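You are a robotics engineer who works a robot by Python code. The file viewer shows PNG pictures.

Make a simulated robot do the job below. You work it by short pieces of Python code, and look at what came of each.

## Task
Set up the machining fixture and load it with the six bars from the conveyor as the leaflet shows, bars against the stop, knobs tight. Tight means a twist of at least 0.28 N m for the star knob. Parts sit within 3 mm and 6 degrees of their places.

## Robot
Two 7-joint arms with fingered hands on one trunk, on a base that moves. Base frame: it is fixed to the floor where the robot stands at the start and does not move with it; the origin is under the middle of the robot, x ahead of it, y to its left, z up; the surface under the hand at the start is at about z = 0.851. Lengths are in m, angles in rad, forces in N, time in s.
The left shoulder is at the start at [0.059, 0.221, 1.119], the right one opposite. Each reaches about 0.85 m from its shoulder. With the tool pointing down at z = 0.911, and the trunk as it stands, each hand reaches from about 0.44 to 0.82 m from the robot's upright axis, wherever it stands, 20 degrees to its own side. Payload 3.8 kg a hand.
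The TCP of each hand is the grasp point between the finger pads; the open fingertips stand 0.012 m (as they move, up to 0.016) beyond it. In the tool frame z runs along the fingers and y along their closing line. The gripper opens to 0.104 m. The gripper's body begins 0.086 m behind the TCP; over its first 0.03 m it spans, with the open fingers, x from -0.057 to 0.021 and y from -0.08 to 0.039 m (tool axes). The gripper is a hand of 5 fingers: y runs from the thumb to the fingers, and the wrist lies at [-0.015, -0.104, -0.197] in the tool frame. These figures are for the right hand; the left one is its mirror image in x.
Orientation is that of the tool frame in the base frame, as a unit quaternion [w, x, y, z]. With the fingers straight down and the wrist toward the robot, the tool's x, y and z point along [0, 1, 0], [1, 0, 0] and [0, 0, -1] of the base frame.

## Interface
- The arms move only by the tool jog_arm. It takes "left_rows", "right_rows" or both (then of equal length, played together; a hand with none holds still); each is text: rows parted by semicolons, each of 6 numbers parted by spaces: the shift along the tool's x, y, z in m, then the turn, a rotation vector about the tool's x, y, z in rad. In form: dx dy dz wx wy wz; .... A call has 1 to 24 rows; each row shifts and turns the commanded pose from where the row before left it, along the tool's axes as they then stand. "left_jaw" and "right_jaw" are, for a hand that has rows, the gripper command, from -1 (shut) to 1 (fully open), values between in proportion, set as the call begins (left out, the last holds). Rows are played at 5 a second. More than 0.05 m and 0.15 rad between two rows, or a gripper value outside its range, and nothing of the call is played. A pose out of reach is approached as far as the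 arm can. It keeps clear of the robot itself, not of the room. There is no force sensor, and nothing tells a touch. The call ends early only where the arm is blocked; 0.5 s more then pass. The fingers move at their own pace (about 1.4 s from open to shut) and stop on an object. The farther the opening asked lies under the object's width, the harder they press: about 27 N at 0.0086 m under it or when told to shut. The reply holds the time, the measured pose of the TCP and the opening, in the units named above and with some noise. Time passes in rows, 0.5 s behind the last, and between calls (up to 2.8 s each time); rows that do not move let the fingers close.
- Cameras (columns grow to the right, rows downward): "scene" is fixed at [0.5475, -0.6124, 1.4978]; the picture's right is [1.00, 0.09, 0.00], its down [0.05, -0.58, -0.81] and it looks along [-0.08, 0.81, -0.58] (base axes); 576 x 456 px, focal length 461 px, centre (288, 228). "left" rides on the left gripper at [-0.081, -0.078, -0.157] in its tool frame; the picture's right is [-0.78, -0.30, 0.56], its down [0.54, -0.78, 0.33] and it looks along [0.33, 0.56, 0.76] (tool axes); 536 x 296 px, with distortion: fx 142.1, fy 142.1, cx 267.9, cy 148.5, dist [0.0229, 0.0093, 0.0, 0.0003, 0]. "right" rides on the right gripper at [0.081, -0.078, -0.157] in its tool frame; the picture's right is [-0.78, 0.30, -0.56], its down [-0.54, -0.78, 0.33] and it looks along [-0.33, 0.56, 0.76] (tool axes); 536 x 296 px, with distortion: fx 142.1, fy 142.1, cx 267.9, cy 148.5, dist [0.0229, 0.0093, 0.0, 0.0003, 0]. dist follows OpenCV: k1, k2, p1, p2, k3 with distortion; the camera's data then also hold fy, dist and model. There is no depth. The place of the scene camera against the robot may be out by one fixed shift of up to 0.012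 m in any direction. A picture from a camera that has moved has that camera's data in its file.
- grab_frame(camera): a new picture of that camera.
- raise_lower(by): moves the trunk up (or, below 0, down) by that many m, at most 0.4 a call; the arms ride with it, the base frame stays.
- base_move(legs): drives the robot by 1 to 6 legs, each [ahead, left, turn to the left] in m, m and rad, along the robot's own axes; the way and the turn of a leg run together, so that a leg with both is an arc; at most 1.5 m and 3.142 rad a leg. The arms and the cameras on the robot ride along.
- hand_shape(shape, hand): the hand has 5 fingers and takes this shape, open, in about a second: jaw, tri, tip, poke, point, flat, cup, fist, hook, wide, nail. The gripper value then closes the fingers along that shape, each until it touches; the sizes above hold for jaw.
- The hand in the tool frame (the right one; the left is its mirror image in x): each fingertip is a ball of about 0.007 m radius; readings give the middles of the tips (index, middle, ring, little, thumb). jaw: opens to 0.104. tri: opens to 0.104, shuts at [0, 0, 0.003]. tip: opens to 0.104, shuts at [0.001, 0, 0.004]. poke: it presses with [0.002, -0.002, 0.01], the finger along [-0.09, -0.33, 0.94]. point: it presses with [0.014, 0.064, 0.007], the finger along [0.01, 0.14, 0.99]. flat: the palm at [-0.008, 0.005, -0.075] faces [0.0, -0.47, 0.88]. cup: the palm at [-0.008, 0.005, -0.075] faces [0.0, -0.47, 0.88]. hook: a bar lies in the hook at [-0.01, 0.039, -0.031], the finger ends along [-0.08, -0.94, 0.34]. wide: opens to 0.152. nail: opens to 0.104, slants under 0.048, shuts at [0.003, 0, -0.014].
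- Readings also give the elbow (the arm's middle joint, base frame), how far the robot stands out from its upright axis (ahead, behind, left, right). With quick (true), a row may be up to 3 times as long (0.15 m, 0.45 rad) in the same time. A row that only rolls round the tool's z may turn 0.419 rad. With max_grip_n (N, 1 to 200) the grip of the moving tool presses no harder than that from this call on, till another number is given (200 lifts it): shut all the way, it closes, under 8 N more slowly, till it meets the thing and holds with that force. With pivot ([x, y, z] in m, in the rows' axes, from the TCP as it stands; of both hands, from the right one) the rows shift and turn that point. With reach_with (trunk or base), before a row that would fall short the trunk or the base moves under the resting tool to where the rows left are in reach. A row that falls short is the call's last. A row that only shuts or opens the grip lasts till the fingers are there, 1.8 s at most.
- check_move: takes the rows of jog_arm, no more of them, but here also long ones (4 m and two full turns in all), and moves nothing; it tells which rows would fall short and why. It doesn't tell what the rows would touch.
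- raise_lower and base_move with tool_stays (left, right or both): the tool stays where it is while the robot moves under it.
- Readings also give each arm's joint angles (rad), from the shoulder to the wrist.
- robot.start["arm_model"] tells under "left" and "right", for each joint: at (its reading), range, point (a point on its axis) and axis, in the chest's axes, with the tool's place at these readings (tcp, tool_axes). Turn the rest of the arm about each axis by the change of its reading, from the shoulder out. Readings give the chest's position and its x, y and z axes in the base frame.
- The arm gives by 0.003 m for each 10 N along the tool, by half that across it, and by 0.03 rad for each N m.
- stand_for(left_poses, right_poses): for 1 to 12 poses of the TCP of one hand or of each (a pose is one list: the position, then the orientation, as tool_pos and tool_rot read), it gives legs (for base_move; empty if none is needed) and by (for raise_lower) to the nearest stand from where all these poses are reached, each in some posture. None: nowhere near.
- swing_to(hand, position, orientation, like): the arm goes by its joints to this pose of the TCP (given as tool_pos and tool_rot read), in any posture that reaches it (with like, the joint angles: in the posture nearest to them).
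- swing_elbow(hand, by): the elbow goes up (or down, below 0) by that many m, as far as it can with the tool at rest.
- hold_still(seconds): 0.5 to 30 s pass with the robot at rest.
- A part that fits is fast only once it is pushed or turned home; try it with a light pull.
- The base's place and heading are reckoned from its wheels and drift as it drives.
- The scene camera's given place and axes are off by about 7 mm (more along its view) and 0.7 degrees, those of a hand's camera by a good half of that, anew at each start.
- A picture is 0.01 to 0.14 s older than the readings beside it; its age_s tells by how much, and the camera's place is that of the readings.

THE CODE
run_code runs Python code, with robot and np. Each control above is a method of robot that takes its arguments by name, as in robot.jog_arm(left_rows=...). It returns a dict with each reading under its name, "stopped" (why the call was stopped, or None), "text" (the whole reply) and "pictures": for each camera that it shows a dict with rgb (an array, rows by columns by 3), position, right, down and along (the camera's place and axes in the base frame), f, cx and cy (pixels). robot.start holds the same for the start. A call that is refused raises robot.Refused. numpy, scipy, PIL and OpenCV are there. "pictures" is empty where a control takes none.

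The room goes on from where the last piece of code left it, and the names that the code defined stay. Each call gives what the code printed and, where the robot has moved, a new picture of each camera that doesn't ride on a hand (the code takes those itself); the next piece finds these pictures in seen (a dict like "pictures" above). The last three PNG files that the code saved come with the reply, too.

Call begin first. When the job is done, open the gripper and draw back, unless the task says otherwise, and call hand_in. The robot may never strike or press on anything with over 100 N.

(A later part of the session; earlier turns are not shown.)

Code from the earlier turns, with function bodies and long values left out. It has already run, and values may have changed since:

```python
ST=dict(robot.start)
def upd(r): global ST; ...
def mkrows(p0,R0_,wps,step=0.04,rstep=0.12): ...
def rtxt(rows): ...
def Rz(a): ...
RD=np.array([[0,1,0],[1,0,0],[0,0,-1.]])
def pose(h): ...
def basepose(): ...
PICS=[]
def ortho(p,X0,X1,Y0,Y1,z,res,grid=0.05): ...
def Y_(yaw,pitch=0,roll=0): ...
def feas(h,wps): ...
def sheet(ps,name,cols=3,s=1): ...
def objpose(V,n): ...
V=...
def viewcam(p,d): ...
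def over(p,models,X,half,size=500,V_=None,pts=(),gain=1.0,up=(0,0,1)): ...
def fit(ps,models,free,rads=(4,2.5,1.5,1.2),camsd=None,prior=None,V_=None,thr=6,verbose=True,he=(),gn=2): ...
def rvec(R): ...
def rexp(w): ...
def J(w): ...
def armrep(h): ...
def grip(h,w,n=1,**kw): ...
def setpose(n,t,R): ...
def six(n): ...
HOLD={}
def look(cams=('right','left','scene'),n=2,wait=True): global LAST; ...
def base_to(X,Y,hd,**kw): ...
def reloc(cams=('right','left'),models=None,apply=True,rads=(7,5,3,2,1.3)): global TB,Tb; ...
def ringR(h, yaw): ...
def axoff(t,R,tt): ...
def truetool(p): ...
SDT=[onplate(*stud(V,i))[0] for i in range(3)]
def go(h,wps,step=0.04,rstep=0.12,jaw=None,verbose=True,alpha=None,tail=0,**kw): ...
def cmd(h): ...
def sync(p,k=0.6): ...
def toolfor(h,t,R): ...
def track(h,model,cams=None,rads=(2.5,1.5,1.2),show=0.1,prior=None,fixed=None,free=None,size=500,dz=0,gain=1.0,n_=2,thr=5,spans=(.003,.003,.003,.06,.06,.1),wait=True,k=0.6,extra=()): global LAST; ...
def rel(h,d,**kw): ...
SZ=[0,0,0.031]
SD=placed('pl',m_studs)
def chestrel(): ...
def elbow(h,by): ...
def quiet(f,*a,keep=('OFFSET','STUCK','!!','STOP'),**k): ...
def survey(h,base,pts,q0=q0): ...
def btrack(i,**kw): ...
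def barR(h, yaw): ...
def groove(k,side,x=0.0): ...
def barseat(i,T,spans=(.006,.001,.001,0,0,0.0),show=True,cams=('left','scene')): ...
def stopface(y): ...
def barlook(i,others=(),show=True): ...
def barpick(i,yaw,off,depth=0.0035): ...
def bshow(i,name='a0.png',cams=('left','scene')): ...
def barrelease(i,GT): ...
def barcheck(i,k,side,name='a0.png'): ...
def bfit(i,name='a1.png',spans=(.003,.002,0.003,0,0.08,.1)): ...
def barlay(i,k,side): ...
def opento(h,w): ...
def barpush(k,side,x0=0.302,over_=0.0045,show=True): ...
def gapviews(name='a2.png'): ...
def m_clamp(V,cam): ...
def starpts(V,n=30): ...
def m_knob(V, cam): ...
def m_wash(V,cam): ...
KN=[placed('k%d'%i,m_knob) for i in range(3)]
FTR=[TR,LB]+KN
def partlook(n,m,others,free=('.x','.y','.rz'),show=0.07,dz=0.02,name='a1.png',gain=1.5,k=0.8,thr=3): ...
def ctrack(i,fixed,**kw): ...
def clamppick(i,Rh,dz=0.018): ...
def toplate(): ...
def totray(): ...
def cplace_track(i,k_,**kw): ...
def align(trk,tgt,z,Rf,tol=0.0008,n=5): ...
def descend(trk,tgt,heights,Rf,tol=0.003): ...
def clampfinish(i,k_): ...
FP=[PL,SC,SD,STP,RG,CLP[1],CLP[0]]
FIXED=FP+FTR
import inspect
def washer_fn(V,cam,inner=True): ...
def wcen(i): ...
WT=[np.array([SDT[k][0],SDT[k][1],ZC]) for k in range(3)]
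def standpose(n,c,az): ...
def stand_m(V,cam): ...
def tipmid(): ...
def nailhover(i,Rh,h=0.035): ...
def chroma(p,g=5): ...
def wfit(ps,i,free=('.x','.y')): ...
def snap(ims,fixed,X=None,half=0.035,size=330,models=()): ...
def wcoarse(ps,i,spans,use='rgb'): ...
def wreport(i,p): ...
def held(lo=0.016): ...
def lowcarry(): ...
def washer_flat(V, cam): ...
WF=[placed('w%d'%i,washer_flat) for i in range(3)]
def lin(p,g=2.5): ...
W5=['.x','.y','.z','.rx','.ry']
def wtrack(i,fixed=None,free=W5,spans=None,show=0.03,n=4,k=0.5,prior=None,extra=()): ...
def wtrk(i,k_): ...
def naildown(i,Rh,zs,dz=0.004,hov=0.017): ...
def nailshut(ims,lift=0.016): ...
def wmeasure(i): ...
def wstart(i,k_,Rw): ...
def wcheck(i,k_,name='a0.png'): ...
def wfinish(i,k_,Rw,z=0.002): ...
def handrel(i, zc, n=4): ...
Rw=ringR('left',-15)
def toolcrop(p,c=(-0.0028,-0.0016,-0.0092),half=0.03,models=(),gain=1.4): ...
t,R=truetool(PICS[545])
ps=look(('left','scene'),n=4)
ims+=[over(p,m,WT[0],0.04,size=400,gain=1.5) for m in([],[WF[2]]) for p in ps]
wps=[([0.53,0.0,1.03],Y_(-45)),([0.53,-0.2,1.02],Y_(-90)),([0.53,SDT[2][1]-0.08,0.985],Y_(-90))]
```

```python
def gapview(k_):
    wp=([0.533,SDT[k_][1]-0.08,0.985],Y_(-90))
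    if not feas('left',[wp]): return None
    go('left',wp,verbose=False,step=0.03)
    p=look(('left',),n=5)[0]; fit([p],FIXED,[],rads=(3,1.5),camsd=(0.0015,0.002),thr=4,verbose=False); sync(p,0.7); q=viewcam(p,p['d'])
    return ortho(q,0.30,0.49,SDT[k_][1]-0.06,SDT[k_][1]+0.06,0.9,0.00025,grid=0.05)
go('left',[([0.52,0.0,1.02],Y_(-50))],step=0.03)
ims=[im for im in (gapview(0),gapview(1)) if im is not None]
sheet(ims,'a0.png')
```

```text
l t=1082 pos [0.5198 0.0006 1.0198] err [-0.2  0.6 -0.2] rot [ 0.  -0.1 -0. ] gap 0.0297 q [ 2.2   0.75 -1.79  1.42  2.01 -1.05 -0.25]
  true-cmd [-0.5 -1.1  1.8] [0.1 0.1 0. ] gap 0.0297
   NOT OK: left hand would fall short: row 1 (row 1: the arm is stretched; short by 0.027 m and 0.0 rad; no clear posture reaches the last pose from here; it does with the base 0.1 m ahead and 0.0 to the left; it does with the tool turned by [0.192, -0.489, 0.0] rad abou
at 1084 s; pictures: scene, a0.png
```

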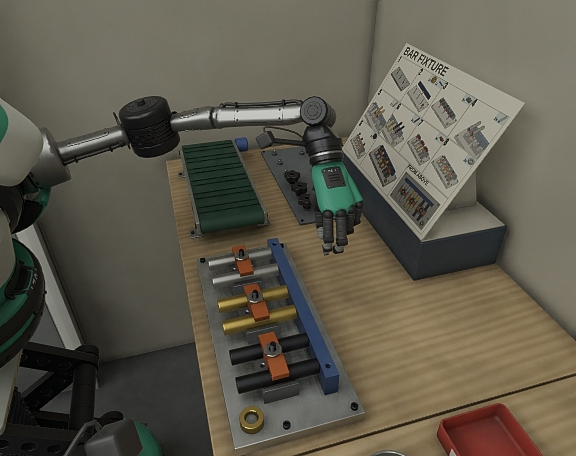

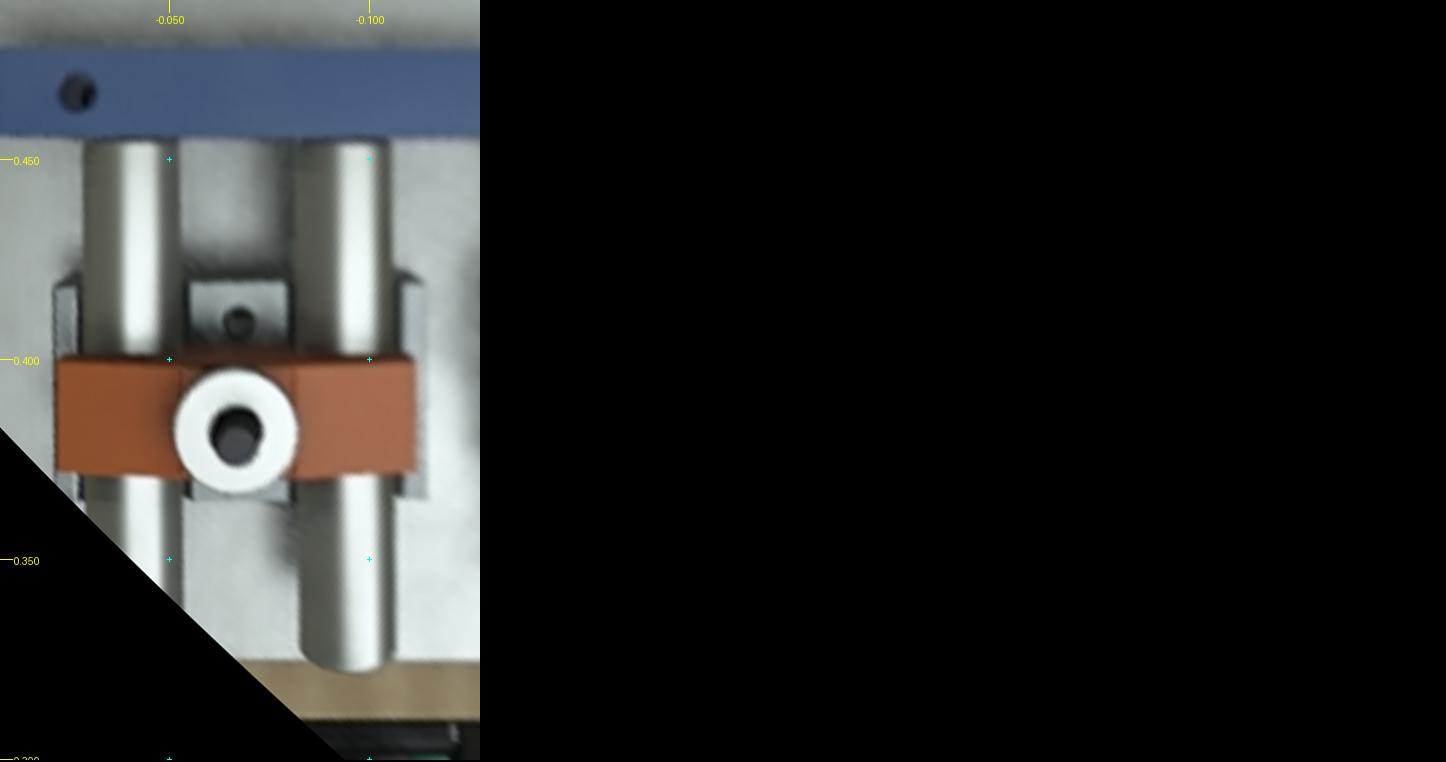

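```python
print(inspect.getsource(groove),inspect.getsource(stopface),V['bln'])
go('left',([0.42,-0.10,1.0],Y_(-90)),step=0.03)
xe=stopface(-0.07)-V['bln']; print(xe)
barpush(0,1,x0=xe-0.004,over_=0.006)
barpush(0,-1,x0=xe-0.004,over_=0.006)
go('left',([0.33,-0.12,1.0],Y_(-90)),step=0.03)
ims.append(gapview(0)); sheet(ims,'a0.png',cols=2)
```

```text
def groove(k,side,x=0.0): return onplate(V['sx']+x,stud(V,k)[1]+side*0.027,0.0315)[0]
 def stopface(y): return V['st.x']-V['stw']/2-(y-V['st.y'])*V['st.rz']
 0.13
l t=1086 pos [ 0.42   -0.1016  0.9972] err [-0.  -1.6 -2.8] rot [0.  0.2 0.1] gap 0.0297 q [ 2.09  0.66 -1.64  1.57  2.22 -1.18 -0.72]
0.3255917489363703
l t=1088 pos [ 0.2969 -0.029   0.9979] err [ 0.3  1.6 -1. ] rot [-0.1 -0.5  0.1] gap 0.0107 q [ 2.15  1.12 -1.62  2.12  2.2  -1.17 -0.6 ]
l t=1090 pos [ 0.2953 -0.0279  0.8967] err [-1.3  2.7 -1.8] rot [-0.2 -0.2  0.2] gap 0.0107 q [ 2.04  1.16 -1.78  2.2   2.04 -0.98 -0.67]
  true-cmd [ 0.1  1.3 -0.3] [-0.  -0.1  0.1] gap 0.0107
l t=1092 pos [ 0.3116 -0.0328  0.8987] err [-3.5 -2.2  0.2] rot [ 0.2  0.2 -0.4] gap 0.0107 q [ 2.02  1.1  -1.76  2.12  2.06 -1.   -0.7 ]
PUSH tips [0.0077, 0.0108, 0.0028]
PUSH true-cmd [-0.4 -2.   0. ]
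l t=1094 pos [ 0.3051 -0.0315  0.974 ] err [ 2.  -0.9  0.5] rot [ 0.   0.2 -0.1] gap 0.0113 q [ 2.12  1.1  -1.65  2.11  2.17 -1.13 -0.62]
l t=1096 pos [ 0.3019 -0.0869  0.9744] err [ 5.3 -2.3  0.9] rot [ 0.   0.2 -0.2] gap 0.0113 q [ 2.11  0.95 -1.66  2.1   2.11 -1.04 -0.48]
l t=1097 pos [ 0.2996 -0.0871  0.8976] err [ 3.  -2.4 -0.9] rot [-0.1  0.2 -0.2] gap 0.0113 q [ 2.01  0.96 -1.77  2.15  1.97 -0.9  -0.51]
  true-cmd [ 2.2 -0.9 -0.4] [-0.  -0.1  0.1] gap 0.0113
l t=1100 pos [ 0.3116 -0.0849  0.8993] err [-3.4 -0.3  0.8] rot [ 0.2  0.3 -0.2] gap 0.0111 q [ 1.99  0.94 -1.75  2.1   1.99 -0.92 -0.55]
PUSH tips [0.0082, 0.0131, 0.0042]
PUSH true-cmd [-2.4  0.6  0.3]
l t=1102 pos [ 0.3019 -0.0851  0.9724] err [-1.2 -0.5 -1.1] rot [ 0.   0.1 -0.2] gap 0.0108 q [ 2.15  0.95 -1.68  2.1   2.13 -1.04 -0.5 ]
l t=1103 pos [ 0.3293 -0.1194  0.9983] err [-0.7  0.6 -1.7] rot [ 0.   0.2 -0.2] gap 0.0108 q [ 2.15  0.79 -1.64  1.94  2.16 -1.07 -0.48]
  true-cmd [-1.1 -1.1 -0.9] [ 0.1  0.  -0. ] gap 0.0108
at 1105 s; pictures: scene, a1.png, a0.png
```

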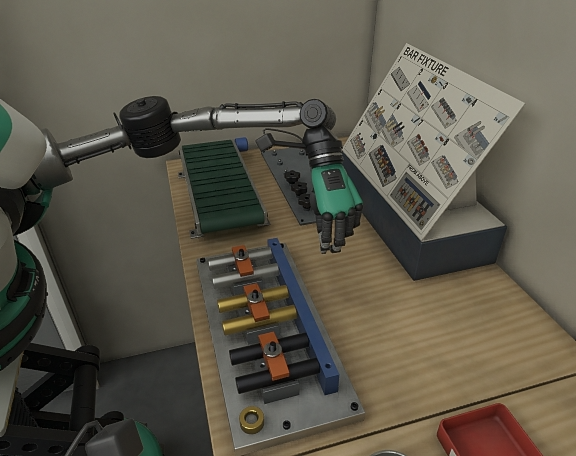

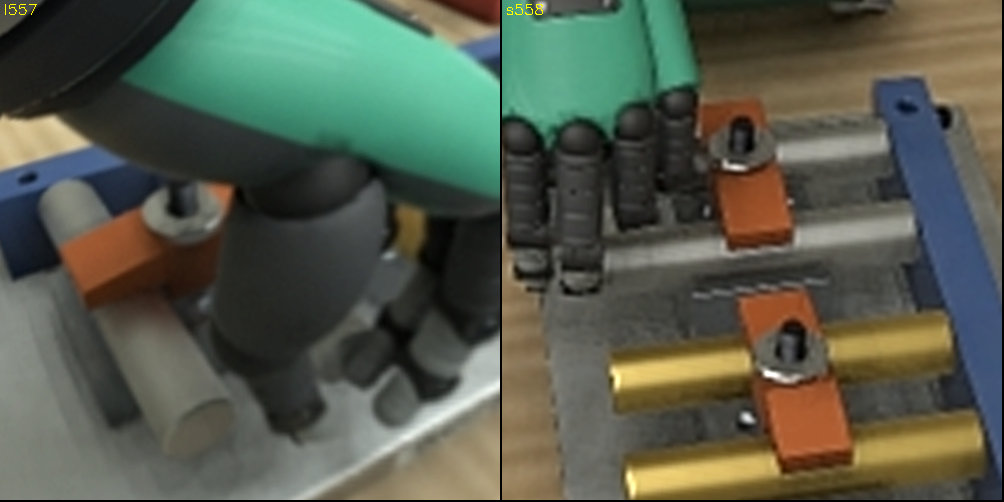

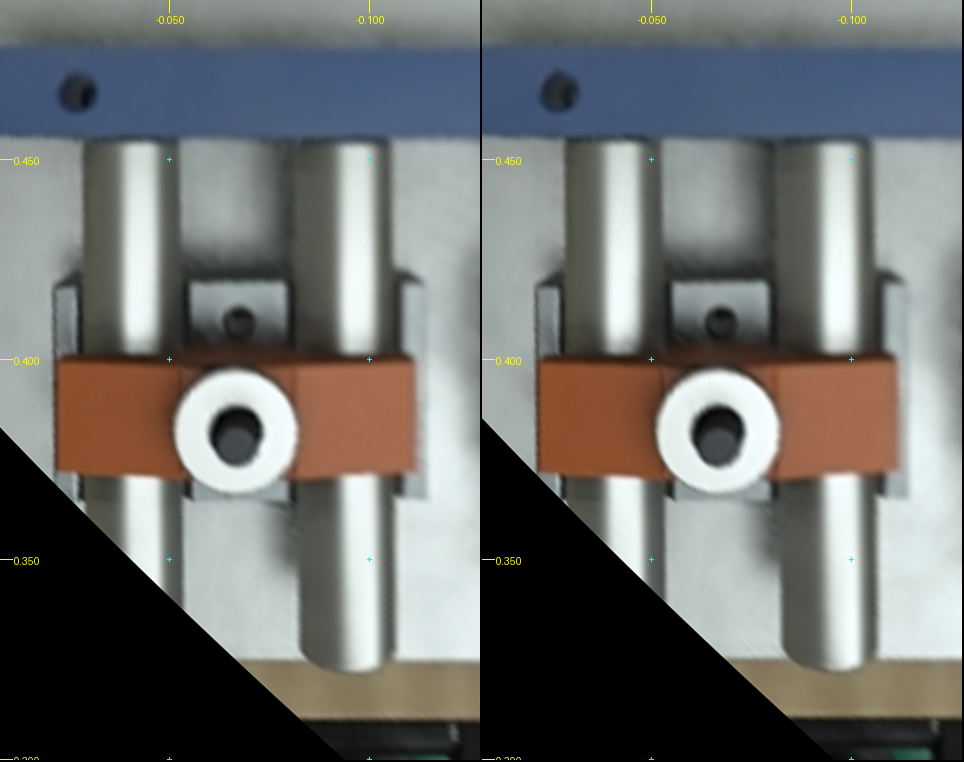

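```python
go('left',[([0.45,0.02,1.03],Y_(-20))],step=0.03)
bp=basepose(); print(bp)
r=upd(robot.hold_still(seconds=0.5)); print(r['text'])
```

```text
l t=1108 pos [0.4514 0.0209 1.0313] err [1.4 0.9 1.3] rot [-0.2  0.1  0.1] gap 0.0108 q [ 2.5   0.94 -1.99  1.89  1.66 -1.07  0.62]
[-0.0966 -0.1334 -0.1907]
clock: 1108.3
left_tool_pos: [0.4206, 0.1831, 1.0313]
left_tool_rot: [0.001, 0.696, 0.718, -0.003]
left_finger_gap: 0.0108
left_shape: tri
left_fingertips: [[-0.0087, 0.0121, 0.0036], [0.009, 0.0115, 0.0043], [0.0245, -0.0073, -0.0552], [0.0363, -0.0083, -0.0613], [-0.0003, -0.013, 0.0033]]
left_joint angles: [2.499, 0.934, -1.984, 1.89, 1.658, -1.068, 0.614]
left_elbow: [0.0157, 0.3293, 1.2029]
right_tool_pos: [0.4782, -0.5822, 1.0485]
right_tool_rot: [0.001, 0.837, 0.547, 0.0]
right_finger_gap: 0.0987
right_shape: tri
right_fingertips: [[0.0088, 0.0585, 0.0035], [-0.0087, 0.0591, 0.0041], [-0.0246, -0.0068, -0.0545], [-0.0364, -0.0079, -0.0621], [0.0012, -0.0605, 0.0005]]
right_joint angles: [1.466, 2.232, -0.899, 2.054, -1.62, 1.342, -2.421]
right_elbow: [0.0681, -0.6233, 1.1516]
trunk travel left (down, up): [-0.166, 0.29]
robot x, y, heading: [-0.0317, -0.1621, 0.374]
stands out: [0.604, 0.383, 0.515, 0.644]
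chest position: [-0.0022, -0.1519, 1.0906]
chest axes: [[0.9072, 0.3604, -0.2171], [-0.3692, 0.9293, 0.0001], [0.2018, 0.0801, 0.9761]]
at 1108 s; pictures: scene
```

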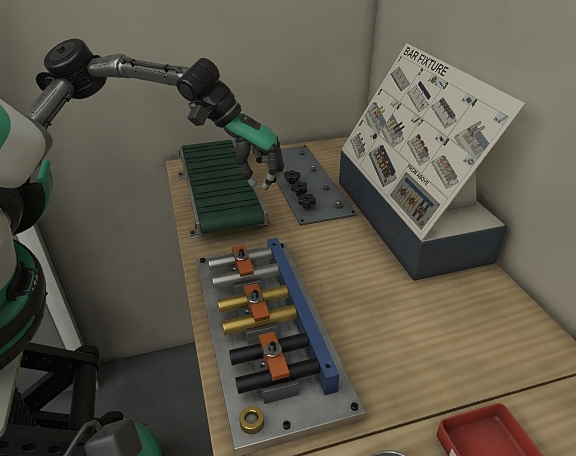

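```python
import re
def yawrange(P):
    out=[]
    for sg in(1,-1):
        ys=[sg*a for a in range(0,166,15)]
        p,R=pose('left'); rows0=mkrows(p,R,[(P,Y_(0))],step=0.2,rstep=0.5); rows=mkrows(p,R,[(P,Y_(y)) for y in ys],step=0.2,rstep=0.5)
        t=robot.check_move(left_rows=rtxt(rows))['text']
        if t.startswith('every row'): out.append(ys[-1])
        else:
            m=re.search(r'row[s]? (\d+)',t); j=int(m.group(1))-len(rows0)-1; out.append(ys[j] if j>=0 else None)
    return out
for dx in(0.44,0.49,0.54):
    print(dx,[(dy,yawrange(np.array([bp[0]+dx,bp[1]+dy,0.955]))) for dy in(0.05,0.13,0.21,0.29,0.37)])
```

```text
0.44 [(0.05, [120, -165]), (0.13, [120, -165]), (0.21, [120, -165]), (0.29, [135, -165]), (0.37, [150, -165])]
0.49 [(0.05, [135, -165]), (0.13, [135, -165]), (0.21, [135, -165]), (0.29, [135, -165]), (0.37, [150, -165])]
0.54 [(0.05, [135, -165]), (0.13, [135, -165]), (0.21, [150, -165]), (0.29, [150, -165]), (0.37, [165, -150])]
at 1108 s; pictures: scene
```

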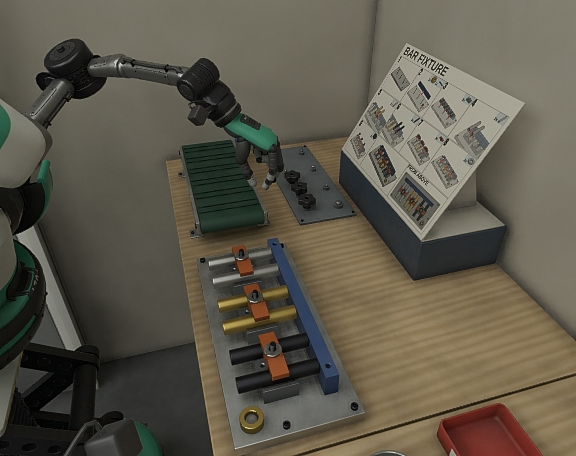

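```python
base_to(-0.03,-0.07,0); reloc(('left',),FIXED)
print([getattr(m,'nm',None) for m in FTR],[getattr(m,'nm',None) for m in FIXED])
def lobeyaw(n,near): a=np.degrees(V[n+'.rz']); return near+((a-near+36)%72-36)
def knobhover(i,near=0):
    n='k%d'%i; c=objpose(V,n)[0]; Rh=Y_(lobeyaw(n,near),2.5)
    wps=[(np.r_[c[:2],0.98],Rh),(np.r_[c[:2],0.915],Rh)]; assert feas('left',wps)
    go('left',wps,step=0.03,jaw=J(0.056),max_grip_n=200); opento('left',0.056)
    others=[m for m in FTR if m is not KN[i]]
    partlook(n,KN[i],others,show=0.06,dz=0.018,gain=1.8)
    return Y_(lobeyaw(n,near),2.5)
Rh=knobhover(0,-20); print(lobeyaw('k0',-20), ST['left_fingertips'])
```

```text
base [-0.0348 -0.0652 -0.1907] t 1111.2
edges 319 med px 0.15 inl 0.79 | 
560 left [ 0.9 -1.5 -0.9] [ 0.1  -0.03  0.07]
reloc [ 0.9 -1.5  0. ] 0.07
['tr', 'lb', 'k0', 'k1', 'k2'] ['pl', 'pl', 'pl', 'st', 'rg', 'c1', 'c0', 'tr', 'lb', 'k0', 'k1', 'k2', 'c2']
l t=1114 pos [0.6004 0.1634 0.9144] err [ 0.1  1.8 -0.6] rot [ 0.1 -0.1 -0.2] gap 0.0547 q [ 2.17  0.98 -2.01  1.57  1.8  -0.77 -0.04]
edges 449 med px 0.13 inl 0.93 | k0.x=600.3(0.2) k0.y=161.4(0.2) k0.rz=40.0(0.9)
  true-cmd [-1.   1.3  1.7] [ 0.1 -0.1 -0. ] gap 0.0547
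-31.977334868481023 [[-0.008, 0.0336, 0.0043], [0.0087, 0.0345, 0.0037], [0.0245, -0.0073, -0.0552], [0.0363, -0.0083, -0.0613], [-0.0003, -0.036, 0.0027]]
at 1115 s; pictures: scene, a1.png
```

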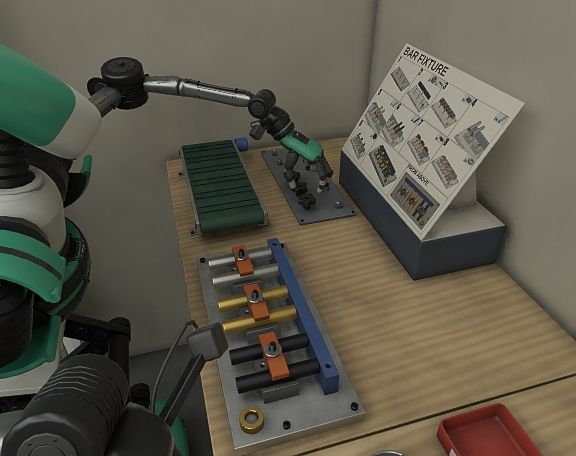

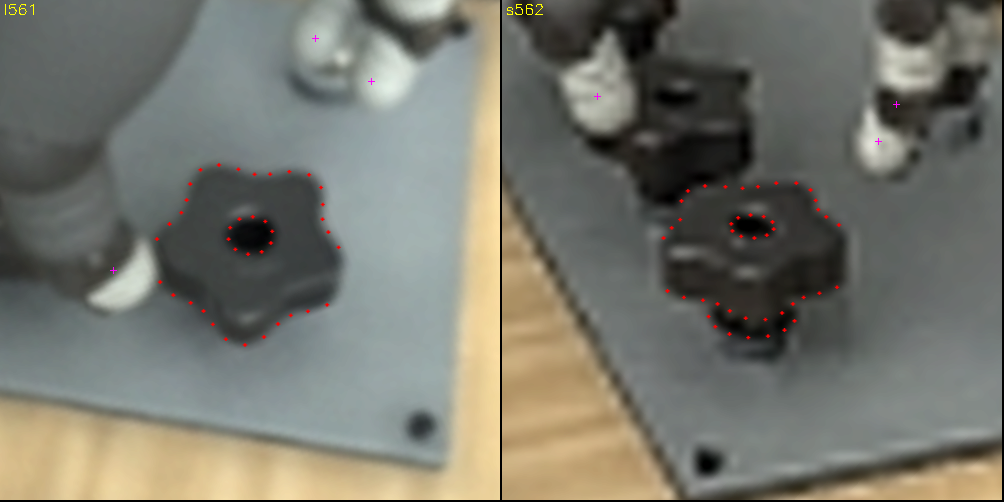

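```python
KG=np.array([0.0,-0.0015,0.0038])   # tool point that goes to the star's middle
def kmid(n): t,R=objpose(V,n); return t+R@[0,0,V['kH']-V['kt']/2]
def ktrack(i,fixed,**kw):
    kw.setdefault('spans',(.002,.002,.003,.1,.1,.1)); kw.setdefault('show',0.05)
    return track('left',KN[i],fixed=fixed,dz=0.012,gain=1.8,thr=3,**kw)
def knobpick(i,Rh,N=12):
    global FTR,FIXED
    n='k%d'%i; c,cR=objpose(V,n); G=kmid(n)-Rh@KG
    FTR=[m for m in FTR if m is not KN[i]]; FIXED=[m for m in FIXED if m is not KN[i]]
    go('left',(G+[0,0,0.016],Rh),step=0.008,verbose=False)
    p=look(('left',),n=2)[0]; fit([p],FTR+[KN[i]],[],rads=(3,1.5),camsd=(0.0015,0.002),thr=4,verbose=False); sync(p,0.7)
    r=go('left',(G,Rh),step=0.006); assert not r['short']
    grip('left',0.0,max_grip_n=N); grip('left',0.0,n=2); held(0.025)
    t,R=cmd('left'); HOLD['left']=(n,R.T@(c-t),R.T@cR)
    rel('left',[0,0,0.018],step=0.004); held(0.025)
    quiet(ktrack,i,FTR,keep=('hold','edges'))
    upd(robot.hold_still(seconds=6)); print(ST['left_finger_gap'],np.array(ST['left_fingertips'])[[0,1,4]].tolist())
    quiet(ktrack,i,FTR,keep=('hold','edges'))
knobpick(0,Rh)
```

```text
true-cmd [ 0.7 -1.4 -0.2] [ 0.3  0.  -0.1] gap 0.0547
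l t=1117 pos [0.601  0.1585 0.8793] err [-0.4 -2.2 -0.3] rot [-0.3  0.  -0.1] gap 0.0547 q [ 2.09  0.97 -2.01  1.57  1.77 -0.7  -0.03]
 grip 0.034 [[-0.0092, 0.0245, 0.0032], [0.0085, 0.025, 0.0036], [0.0253, -0.0069, -0.0578], [0.0363, -0.0074, -0.0637], [0.0002, -0.0283, 0.0025]]
 grip 0.0335 [[-0.0096, 0.0233, 0.0044], [0.0089, 0.0247, 0.0041], [0.0247, -0.0062, -0.0645], [0.0364, -0.0068, -0.0686], [-0.0013, -0.027, 0.0037]]
l t=1120 pos [0.6023 0.1599 0.8978] err [ 0.8 -0.7  0.2] rot [-0.4 -0.  -0.1] gap 0.0345 q [ 2.11  0.97 -1.99  1.56  1.78 -0.74 -0.03]
edges 428 med px 0.13 inl 0.91 | k0.x=601.9(0.4) k0.y=162.4(0.6) k0.z=874.1(0.3) k0.rx=2.3(1.3) k0.ry=0.6(1.1) k0.rz=42.3(1.2)
  hold [ 1.7 -2.2 22.5] [  4.    3.4 -74.3]
0.0345 [[-0.0096, 0.0233, 0.0044], [0.0089, 0.0247, 0.0041], [0.0, -0.0291, 0.0024]]
edges 419 med px 0.12 inl 0.91 | k0.x=601.9(0.4) k0.y=161.9(0.6) k0.z=874.2(0.3) k0.rx=0.5(1.4) k0.ry=0.0(1.1) k0.rz=41.9(1.2)
  hold [ 1.3 -2.  22.2] [  2.4   2.2 -73.9]
at 1127 s; pictures: scene, a0.png
```

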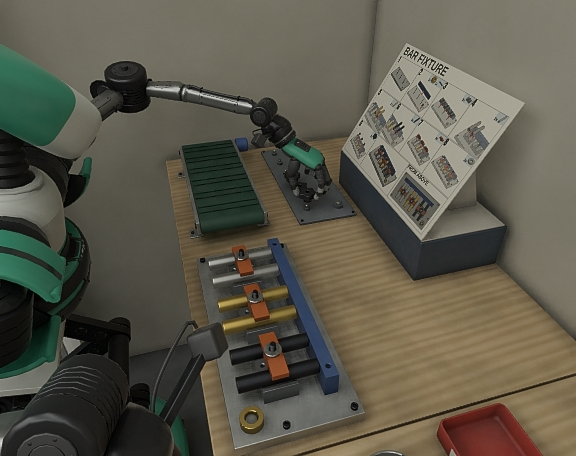

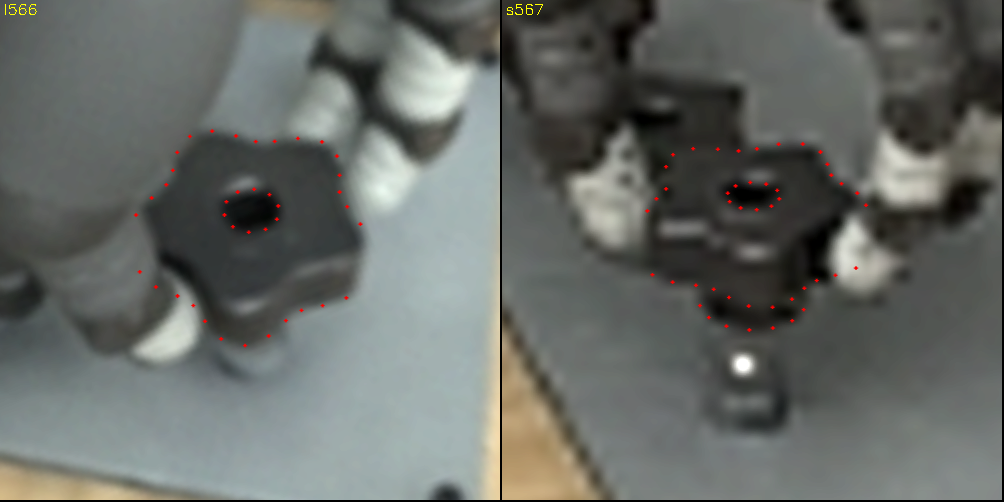

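```python
def knobcarry(i):
    p0,R0_=cmd('left')
    go('left',[(np.r_[p0[:2],0.925],R0_),([0.62,0.10,0.925],Y_(0,2.5))],step=0.015,rstep=0.08,verbose=False); held(0.025)
    base_to(-0.10,-0.36,0); held(0.025); quiet(reloc,('left',),FIXED,keep=('reloc',))
    go('left',([0.555,-0.22,0.925],Y_(-20,2.5)),step=0.015,verbose=False)
    quiet(ktrack,i,FIXED,n_=4,keep=('hold','edges'))
knobcarry(0)
```

```text
base [-0.0962 -0.3516 -0.4668] t 1133.4
reloc [-2.2 -1.9  0. ] 0.14
edges 927 med px 0.14 inl 0.86 | k0.x=553.7(0.5) k0.y=-218.7(0.6) k0.z=903.7(0.5) k0.rx=2.0(1.2) k0.ry=1.2(0.9) k0.rz=54.5(0.9)
  hold [ 0.6 -3.  21.1] [  4.2   2.4 -74.3]
at 1135 s; pictures: scene, a0.png
```

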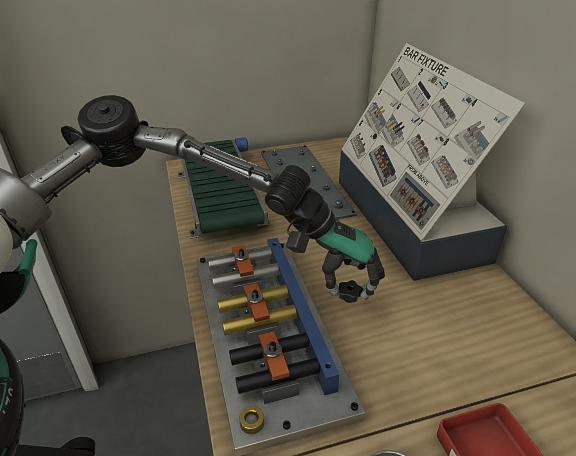

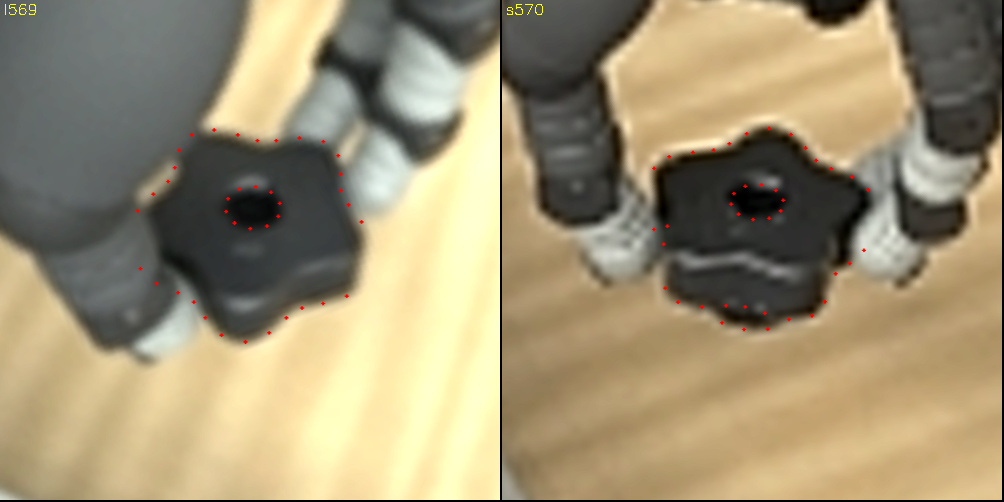

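```python
ZS=0.9385
KT=[np.array([SDT[k][0],SDT[k][1],ZS]) for k in range(3)]
SZ[:]=[0.064]*3
def ktrk(i,k_):
    def f(**kw):
        kw.setdefault('spans',(.0015,.0015,.002,.05,.05,.05))
        t_,R=ktrack(i,FP,extra=[SD],n_=3,**kw); axoff(t_,R,KT[k_]); return t_,R
    return f
Rk=ringR('left',-15)
wps=[toolfor('left',np.array([0.54,-0.21,0.962]),Rk),toolfor('left',KT[1]+[0,0,0.022],Rk),toolfor('left',KT[1]+[0,0,0.008],Rk)]
assert feas('left',wps); go('left',wps,step=0.015); held(0.025)
trk=ktrk(0,1); trk()
```

```text
l t=1139 pos [ 0.39  -0.19   0.967] err [-0.5 -1.2 -0.7] rot [-0.2 -0.  -0.3] gap 0.0346 q [ 2.48  1.17 -2.06  2.28  1.29 -1.04  0.94]
edges 959 med px 0.18 inl 0.77 | k0.x=389.5(0.5) k0.y=-187.3(0.5) k0.z=947.7(0.4) k0.rx=0.1(1.2) k0.ry=0.2(0.9) k0.rz=59.8(1.1)
  hold [ 0.2 -3.1 20.8] [  4.3   2.5 -75.1]
  true-cmd [0.5 1.2 1.2] [-0.1  0.1 -0.2] gap 0.0346
OFFSET mm [0.1 0.3 9.2] tilt [0.2 0.1]
at 1140 s; pictures: scene, a0.png
```

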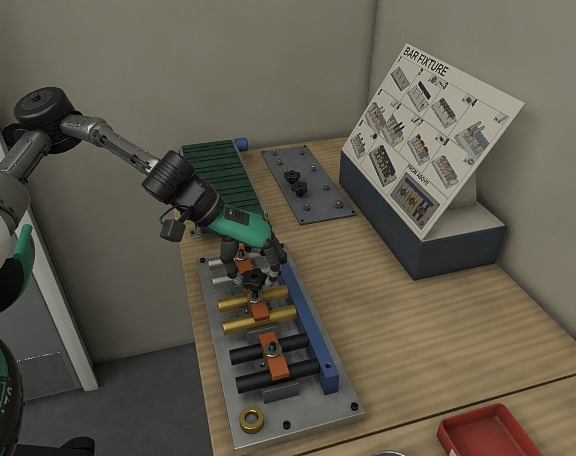

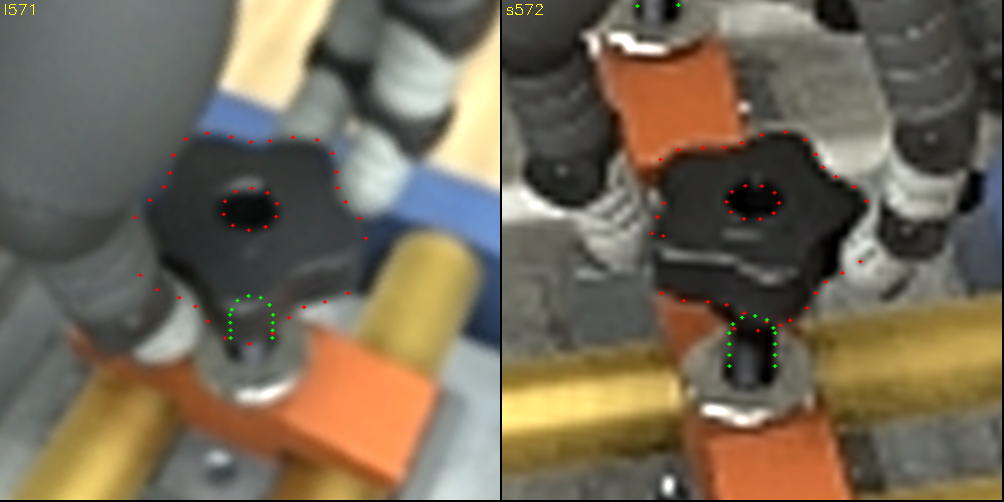

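```python
Rk=ringR('left',-15)
ok=quiet(align,trk,KT[1],0.003,lambda:ringR('left',-15),tol=0.0006,n=7); print(ok)
H0=HOLD['left']; Rk=ringR('left',-15)
if ok:
    for z in(-0.002,-0.005):
        HOLD['left']=H0
        go('left',toolfor('left',KT[1]+[0,0,z],Rk),step=0.001,alpha=0); trk(k=0)
```

```text
OFFSET mm [-0.9  1.4  4.2] tilt [ 1.6 -1.4]
OFFSET mm [0.8 0.3 2. ] tilt [-1.5  1.6]
OFFSET mm [-0.7  1.3  4.6] tilt [ 0.6 -1.9]
OFFSET mm [-0.1 -0.8  2. ] tilt [-0.6  1.1]
OFFSET mm [-0.6  0.4  3.3] tilt [ 1.4 -0.6]
OFFSET mm [-0.2 -1.8  2.3] tilt [-1.1  1.8]
OFFSET mm [-0.4  0.5  2.8] tilt [-0.  -0.7]
False
at 1148 s; pictures: scene, a0.png
```

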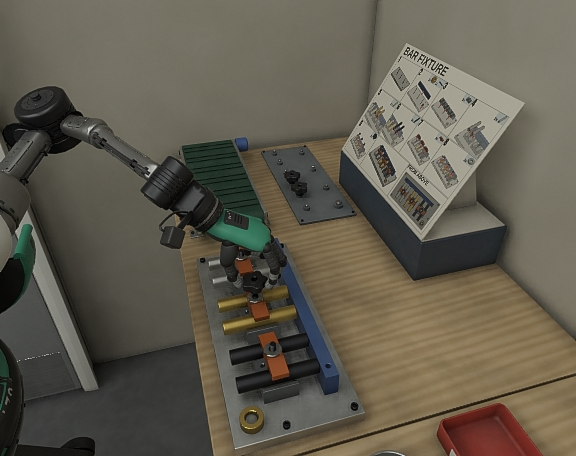

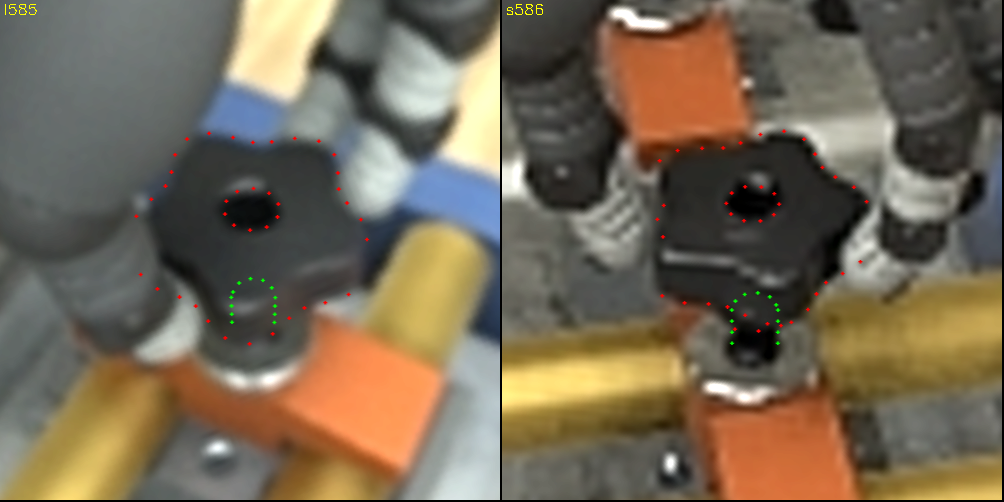

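```python
def avghold(i,ids,fixed):
    n='k%d'%i; H=HOLD['left']; L=[]
    for j in ids:
        ps=[PICS[j],PICS[j+1]]; assert ps[0]['cam']=='left' and ps[1]['cam']=='scene'
        t,R=truetool(ps[0]); setpose(n,t+R@H[1],R@H[2])
        fit(ps,fixed+[KN[i]],six(n),rads=(1.5,1.2,1.0),camsd=(0.0015,0.002),thr=3,verbose=False)
        t,R=truetool(ps[0]); c,cR=objpose(V,n); L.append(np.r_[R.T@(c-t),rvec(R.T@cR@H[2].T)])
    L=np.array(L); m=L.mean(0); print('avg hold',(m[:3]*1e3).round(1),'sd',(L[:,:3].std(0)*1e3).round(1),np.degrees(L[:,3:].std(0)).round(1))
    HOLD['left']=(n,m[:3],rexp(m[3:])@H[2]); print(np.degrees(rvec(HOLD['left'][2]@RD)).round(1))
avghold(0,range(569,586,2),FP)
def ftrk(i,k_,show=0.05):
    def f(k=0.5,**kw):
        n,tr,Rr=HOLD['left']; ps=look(('left','scene'),n=3); fit(ps,FP,[],rads=(3,1.5,1.2),camsd=(0.0015,0.002),thr=4,verbose=False)
        t,R=truetool(ps[0]); setpose(n,t+R@tr,R@Rr); sync(ps[0],k); axoff(*objpose(V,n),KT[k_])
        if show: sheet([over(p,[KN[i],SD],objpose(V,n)[0]+[0,0,0.008],show,gain=1.8) for p in ps],'a0.png',cols=2)
        return objpose(V,n)
    return f
Rk=ringR('left',-15); H0=HOLD['left']
ok=quiet(align,ftrk(0,1),KT[1],0.003,lambda:Rk,tol=0.0006,n=7); print(ok)
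if ok:
    for z in(-0.002,-0.005):
        HOLD['left']=H0
        go('left',toolfor('left',KT[1]+[0,0,z],Rk),step=0.001,alpha=0); trk(k=0)
```

```text
avg hold [ 0.3 -3.1 20.9] sd [0.3 0.3 0.2] [0.5 0.7 0.4]
[  4.3   2.6 -75. ]
OFFSET mm [-0.1 -1.   3.5] tilt [-0.3 -0.2]
OFFSET mm [0.2 0.7 2.1] tilt [0.4 0.1]
OFFSET mm [ 0.4 -0.8  3.6] tilt [-0.2  0.2]
OFFSET mm [0.2 0.6 2.4] tilt [-0.3 -0.2]
OFFSET mm [0.2 0.2 2.7] tilt [ 0.  -0.1]
True
l t=1155 pos [ 0.3902 -0.1875  0.9567] err [-0.4  1.  -0.8] rot [0.1 0.1 0. ] gap 0.0355 q [ 2.48  1.18 -2.09  2.29  1.26 -1.03  0.96]
edges 939 med px 0.17 inl 0.77 | k0.x=389.2(0.4) k0.y=-188.1(0.5) k0.z=936.7(0.4) k0.rx=-4.0(1.3) k0.ry=4.2(1.0) k0.rz=60.6(1.2)
  hold [-1.5 -2.5 20.5] [  5.1  -3.6 -75.8]
  true-cmd [-0.2  1.4 -0.2] [0.  0.1 0.1] gap 0.0351
OFFSET mm [-0.1 -0.4 -1.8] tilt [-1.4  5.6]
l t=1157 pos [ 0.3906 -0.1878  0.9553] err [0.  0.6 0.8] rot [0.1 0.1 0. ] gap 0.0355 q [ 2.47  1.18 -2.09  2.3   1.25 -1.03  0.97]
edges 937 med px 0.17 inl 0.78 | k0.x=389.0(0.4) k0.y=-187.9(0.5) k0.z=934.3(0.4) k0.rx=-1.8(1.1) k0.ry=3.6(1.0) k0.rz=60.0(1.1)
  hold [-0.7 -2.6 20.7] [  6.1  -1.4 -75.1]
  true-cmd [-0.5  0.8  0.6] [0.  0.1 0.1] gap 0.0348
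OFFSET mm [-0.3 -0.2 -4.2] tilt [0.2 4. ]
at 1158 s; pictures: scene, a0.png
```

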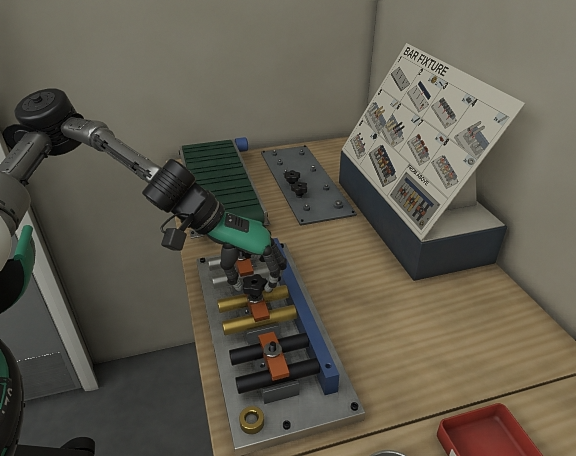

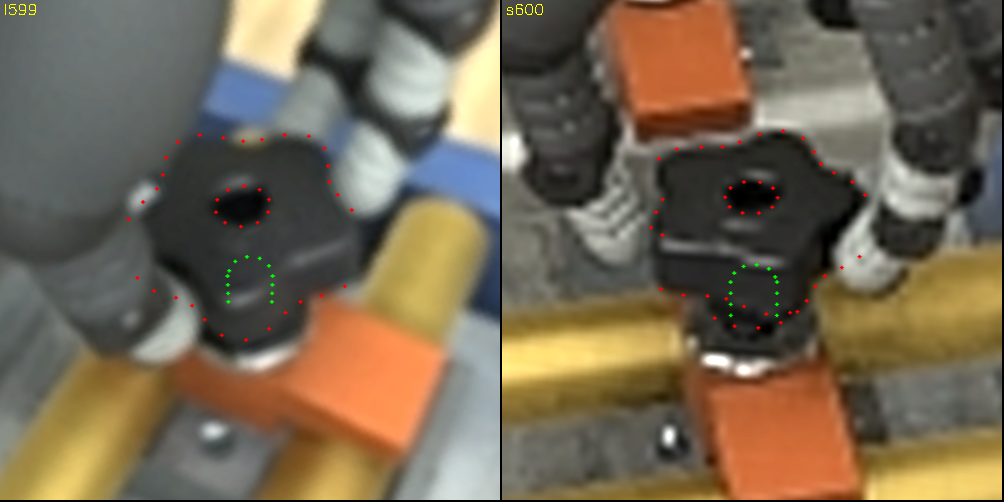

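```python
for z in(-0.0065,-0.009):
    HOLD['left']=H0
    go('left',toolfor('left',KT[1]+[0,-0.0012,z],Rk),step=0.001,alpha=0); t_,R=trk(k=0)
    if t_[2]-ZS>z+0.0025: break
```

```text
l t=1158 pos [ 0.3905 -0.1883  0.9549] err [-0.1  1.4  1.9] rot [-0.1 -0.1  0.3] gap 0.0348 q [ 2.47  1.17 -2.09  2.3   1.25 -1.03  0.97]
edges 939 med px 0.17 inl 0.79 | k0.x=388.2(0.5) k0.y=-188.1(0.5) k0.z=933.8(0.4) k0.rx=1.9(1.3) k0.ry=0.9(1.0) k0.rz=60.4(1.1)
  hold [ 0.  -3.2 20.2] [  6.1   3.5 -75.3]
  true-cmd [-0.8  1.   1.1] [0.1 0.3 0. ] gap 0.0345
OFFSET mm [-1.1 -0.4 -4.7] tilt [ 2.1 -0.1]
l t=1159 pos [ 0.3898 -0.1899  0.9534] err [-0.8 -0.3  2.9] rot [ 0.1 -0.   0.1] gap 0.0345 q [ 2.47  1.17 -2.09  2.29  1.24 -1.03  0.98]
edges 947 med px 0.17 inl 0.78 | k0.x=388.2(0.4) k0.y=-187.9(0.5) k0.z=933.6(0.3) k0.rx=2.4(1.2) k0.ry=1.0(1.0) k0.rz=60.2(1.1)
  hold [ 0.4 -3.5 19.8] [  6.5   3.8 -75. ]
  true-cmd [-0.6  0.6  3. ] [0.1 0.2 0.1] gap 0.0345
OFFSET mm [-1.1 -0.3 -4.9] tilt [ 2.5 -0.3]
at 1160 s; pictures: scene, a0.png
```

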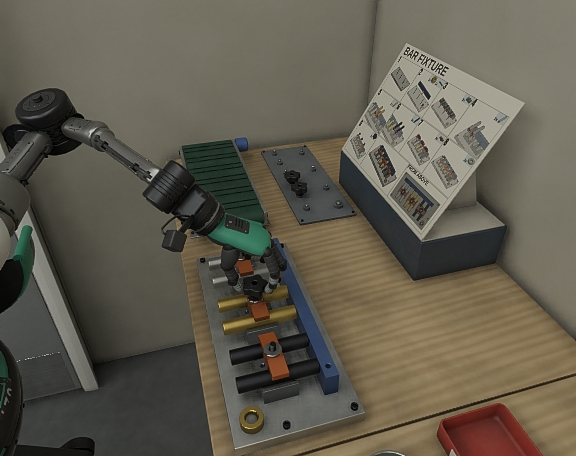

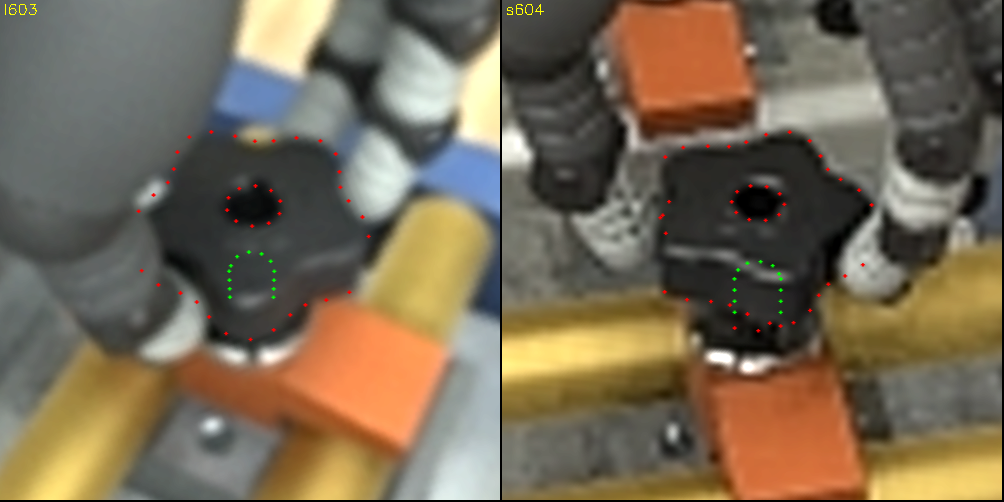

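```python
HOLD['left']=('k0',np.array([0.0003,-0.0033,0.0203]),H0[2]); H1=HOLD['left']
def turnwps(k_,Rk,a0,a1,z0,z1=None,da=8):
    z1=z0 if z1 is None else z1; n=int(np.ceil(abs(a1-a0)/da))
    return [toolfor('left',KT[k_]+[0,-0.0003,z0+(z1-z0)*(j+1)/n],Rz(a0+(a1-a0)*(j+1)/n)@Rk) for j in range(n)]
go('left',toolfor('left',KT[1]+[0,-0.0005,-0.007],Rk),step=0.002,alpha=0)
wps=turnwps(1,Rk,0,-50,-0.007); go('left',wps,step=0.02,rstep=0.145,alpha=0); trk(k=0); print(np.degrees(V['k0.rz']))
import shutil; shutil.copy('a0.png','a1.png')
HOLD['left']=H1
wps=turnwps(1,Rk,-50,-96,-0.0072); print(feas('left',wps)); go('left',wps,step=0.02,rstep=0.145,alpha=0); trk(k=0); print(np.degrees(V['k0.rz'])); armrep('left')
```

```text
l t=1160 pos [ 0.3899 -0.1893  0.9537] err [-0.9 -0.3  1.7] rot [0.2 0.1 0.2] gap 0.0345 q [ 2.47  1.17 -2.09  2.3   1.25 -1.03  0.97]
l t=1162 pos [ 0.3894 -0.1882  0.953 ] err [-0.3  1.4  1. ] rot [-0.1  0.  -0.2] gap 0.035 q [ 2.31  1.2  -2.    2.    2.08 -0.89 -0.5 ]
edges 871 med px 0.16 inl 0.80 | k0.x=388.9(0.5) k0.y=-187.3(0.6) k0.z=932.1(0.3) k0.rx=1.3(1.4) k0.ry=2.5(1.3) k0.rz=11.1(1.3)
  hold [-0.1 -2.8 20.8] [  7.2   2.2 -76.4]
  true-cmd [-0.3  1.3  1. ] [-0.   0.1 -0.3] gap 0.035
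OFFSET mm [-0.4  0.4 -6.4] tilt [ 2.7 -0.8]
11.11919666996638
True
l t=1164 pos [ 0.3865 -0.1872  0.9529] err [-1.8  2.1  1.1] rot [ 0.  -0.2  0.1] gap 0.0354 q [ 2.09  0.95 -1.83  1.6   2.46 -1.39 -1.39]
edges 743 med px 0.14 inl 0.80 | k0.x=391.2(0.7) k0.y=-187.9(0.5) k0.z=930.9(0.3) k0.rx=4.7(1.5) k0.ry=-1.2(1.6) k0.rz=-31.3(1.3)
  hold [ 2.9 -3.1 22.1] [  6.4   7.5 -79.5]
  true-cmd [-0.5  1.2  1.3] [ 0.2 -0.1 -0.1] gap 0.0354
OFFSET mm [ 1.8 -0.3 -7.6] tilt [-3.5 -3.4]
-31.34715751510279
  l elbow [0.158 0.085 1.139] wrist [ 0.441 -0.083  1.142]
at 1165 s; pictures: scene, a1.png, a0.png
```

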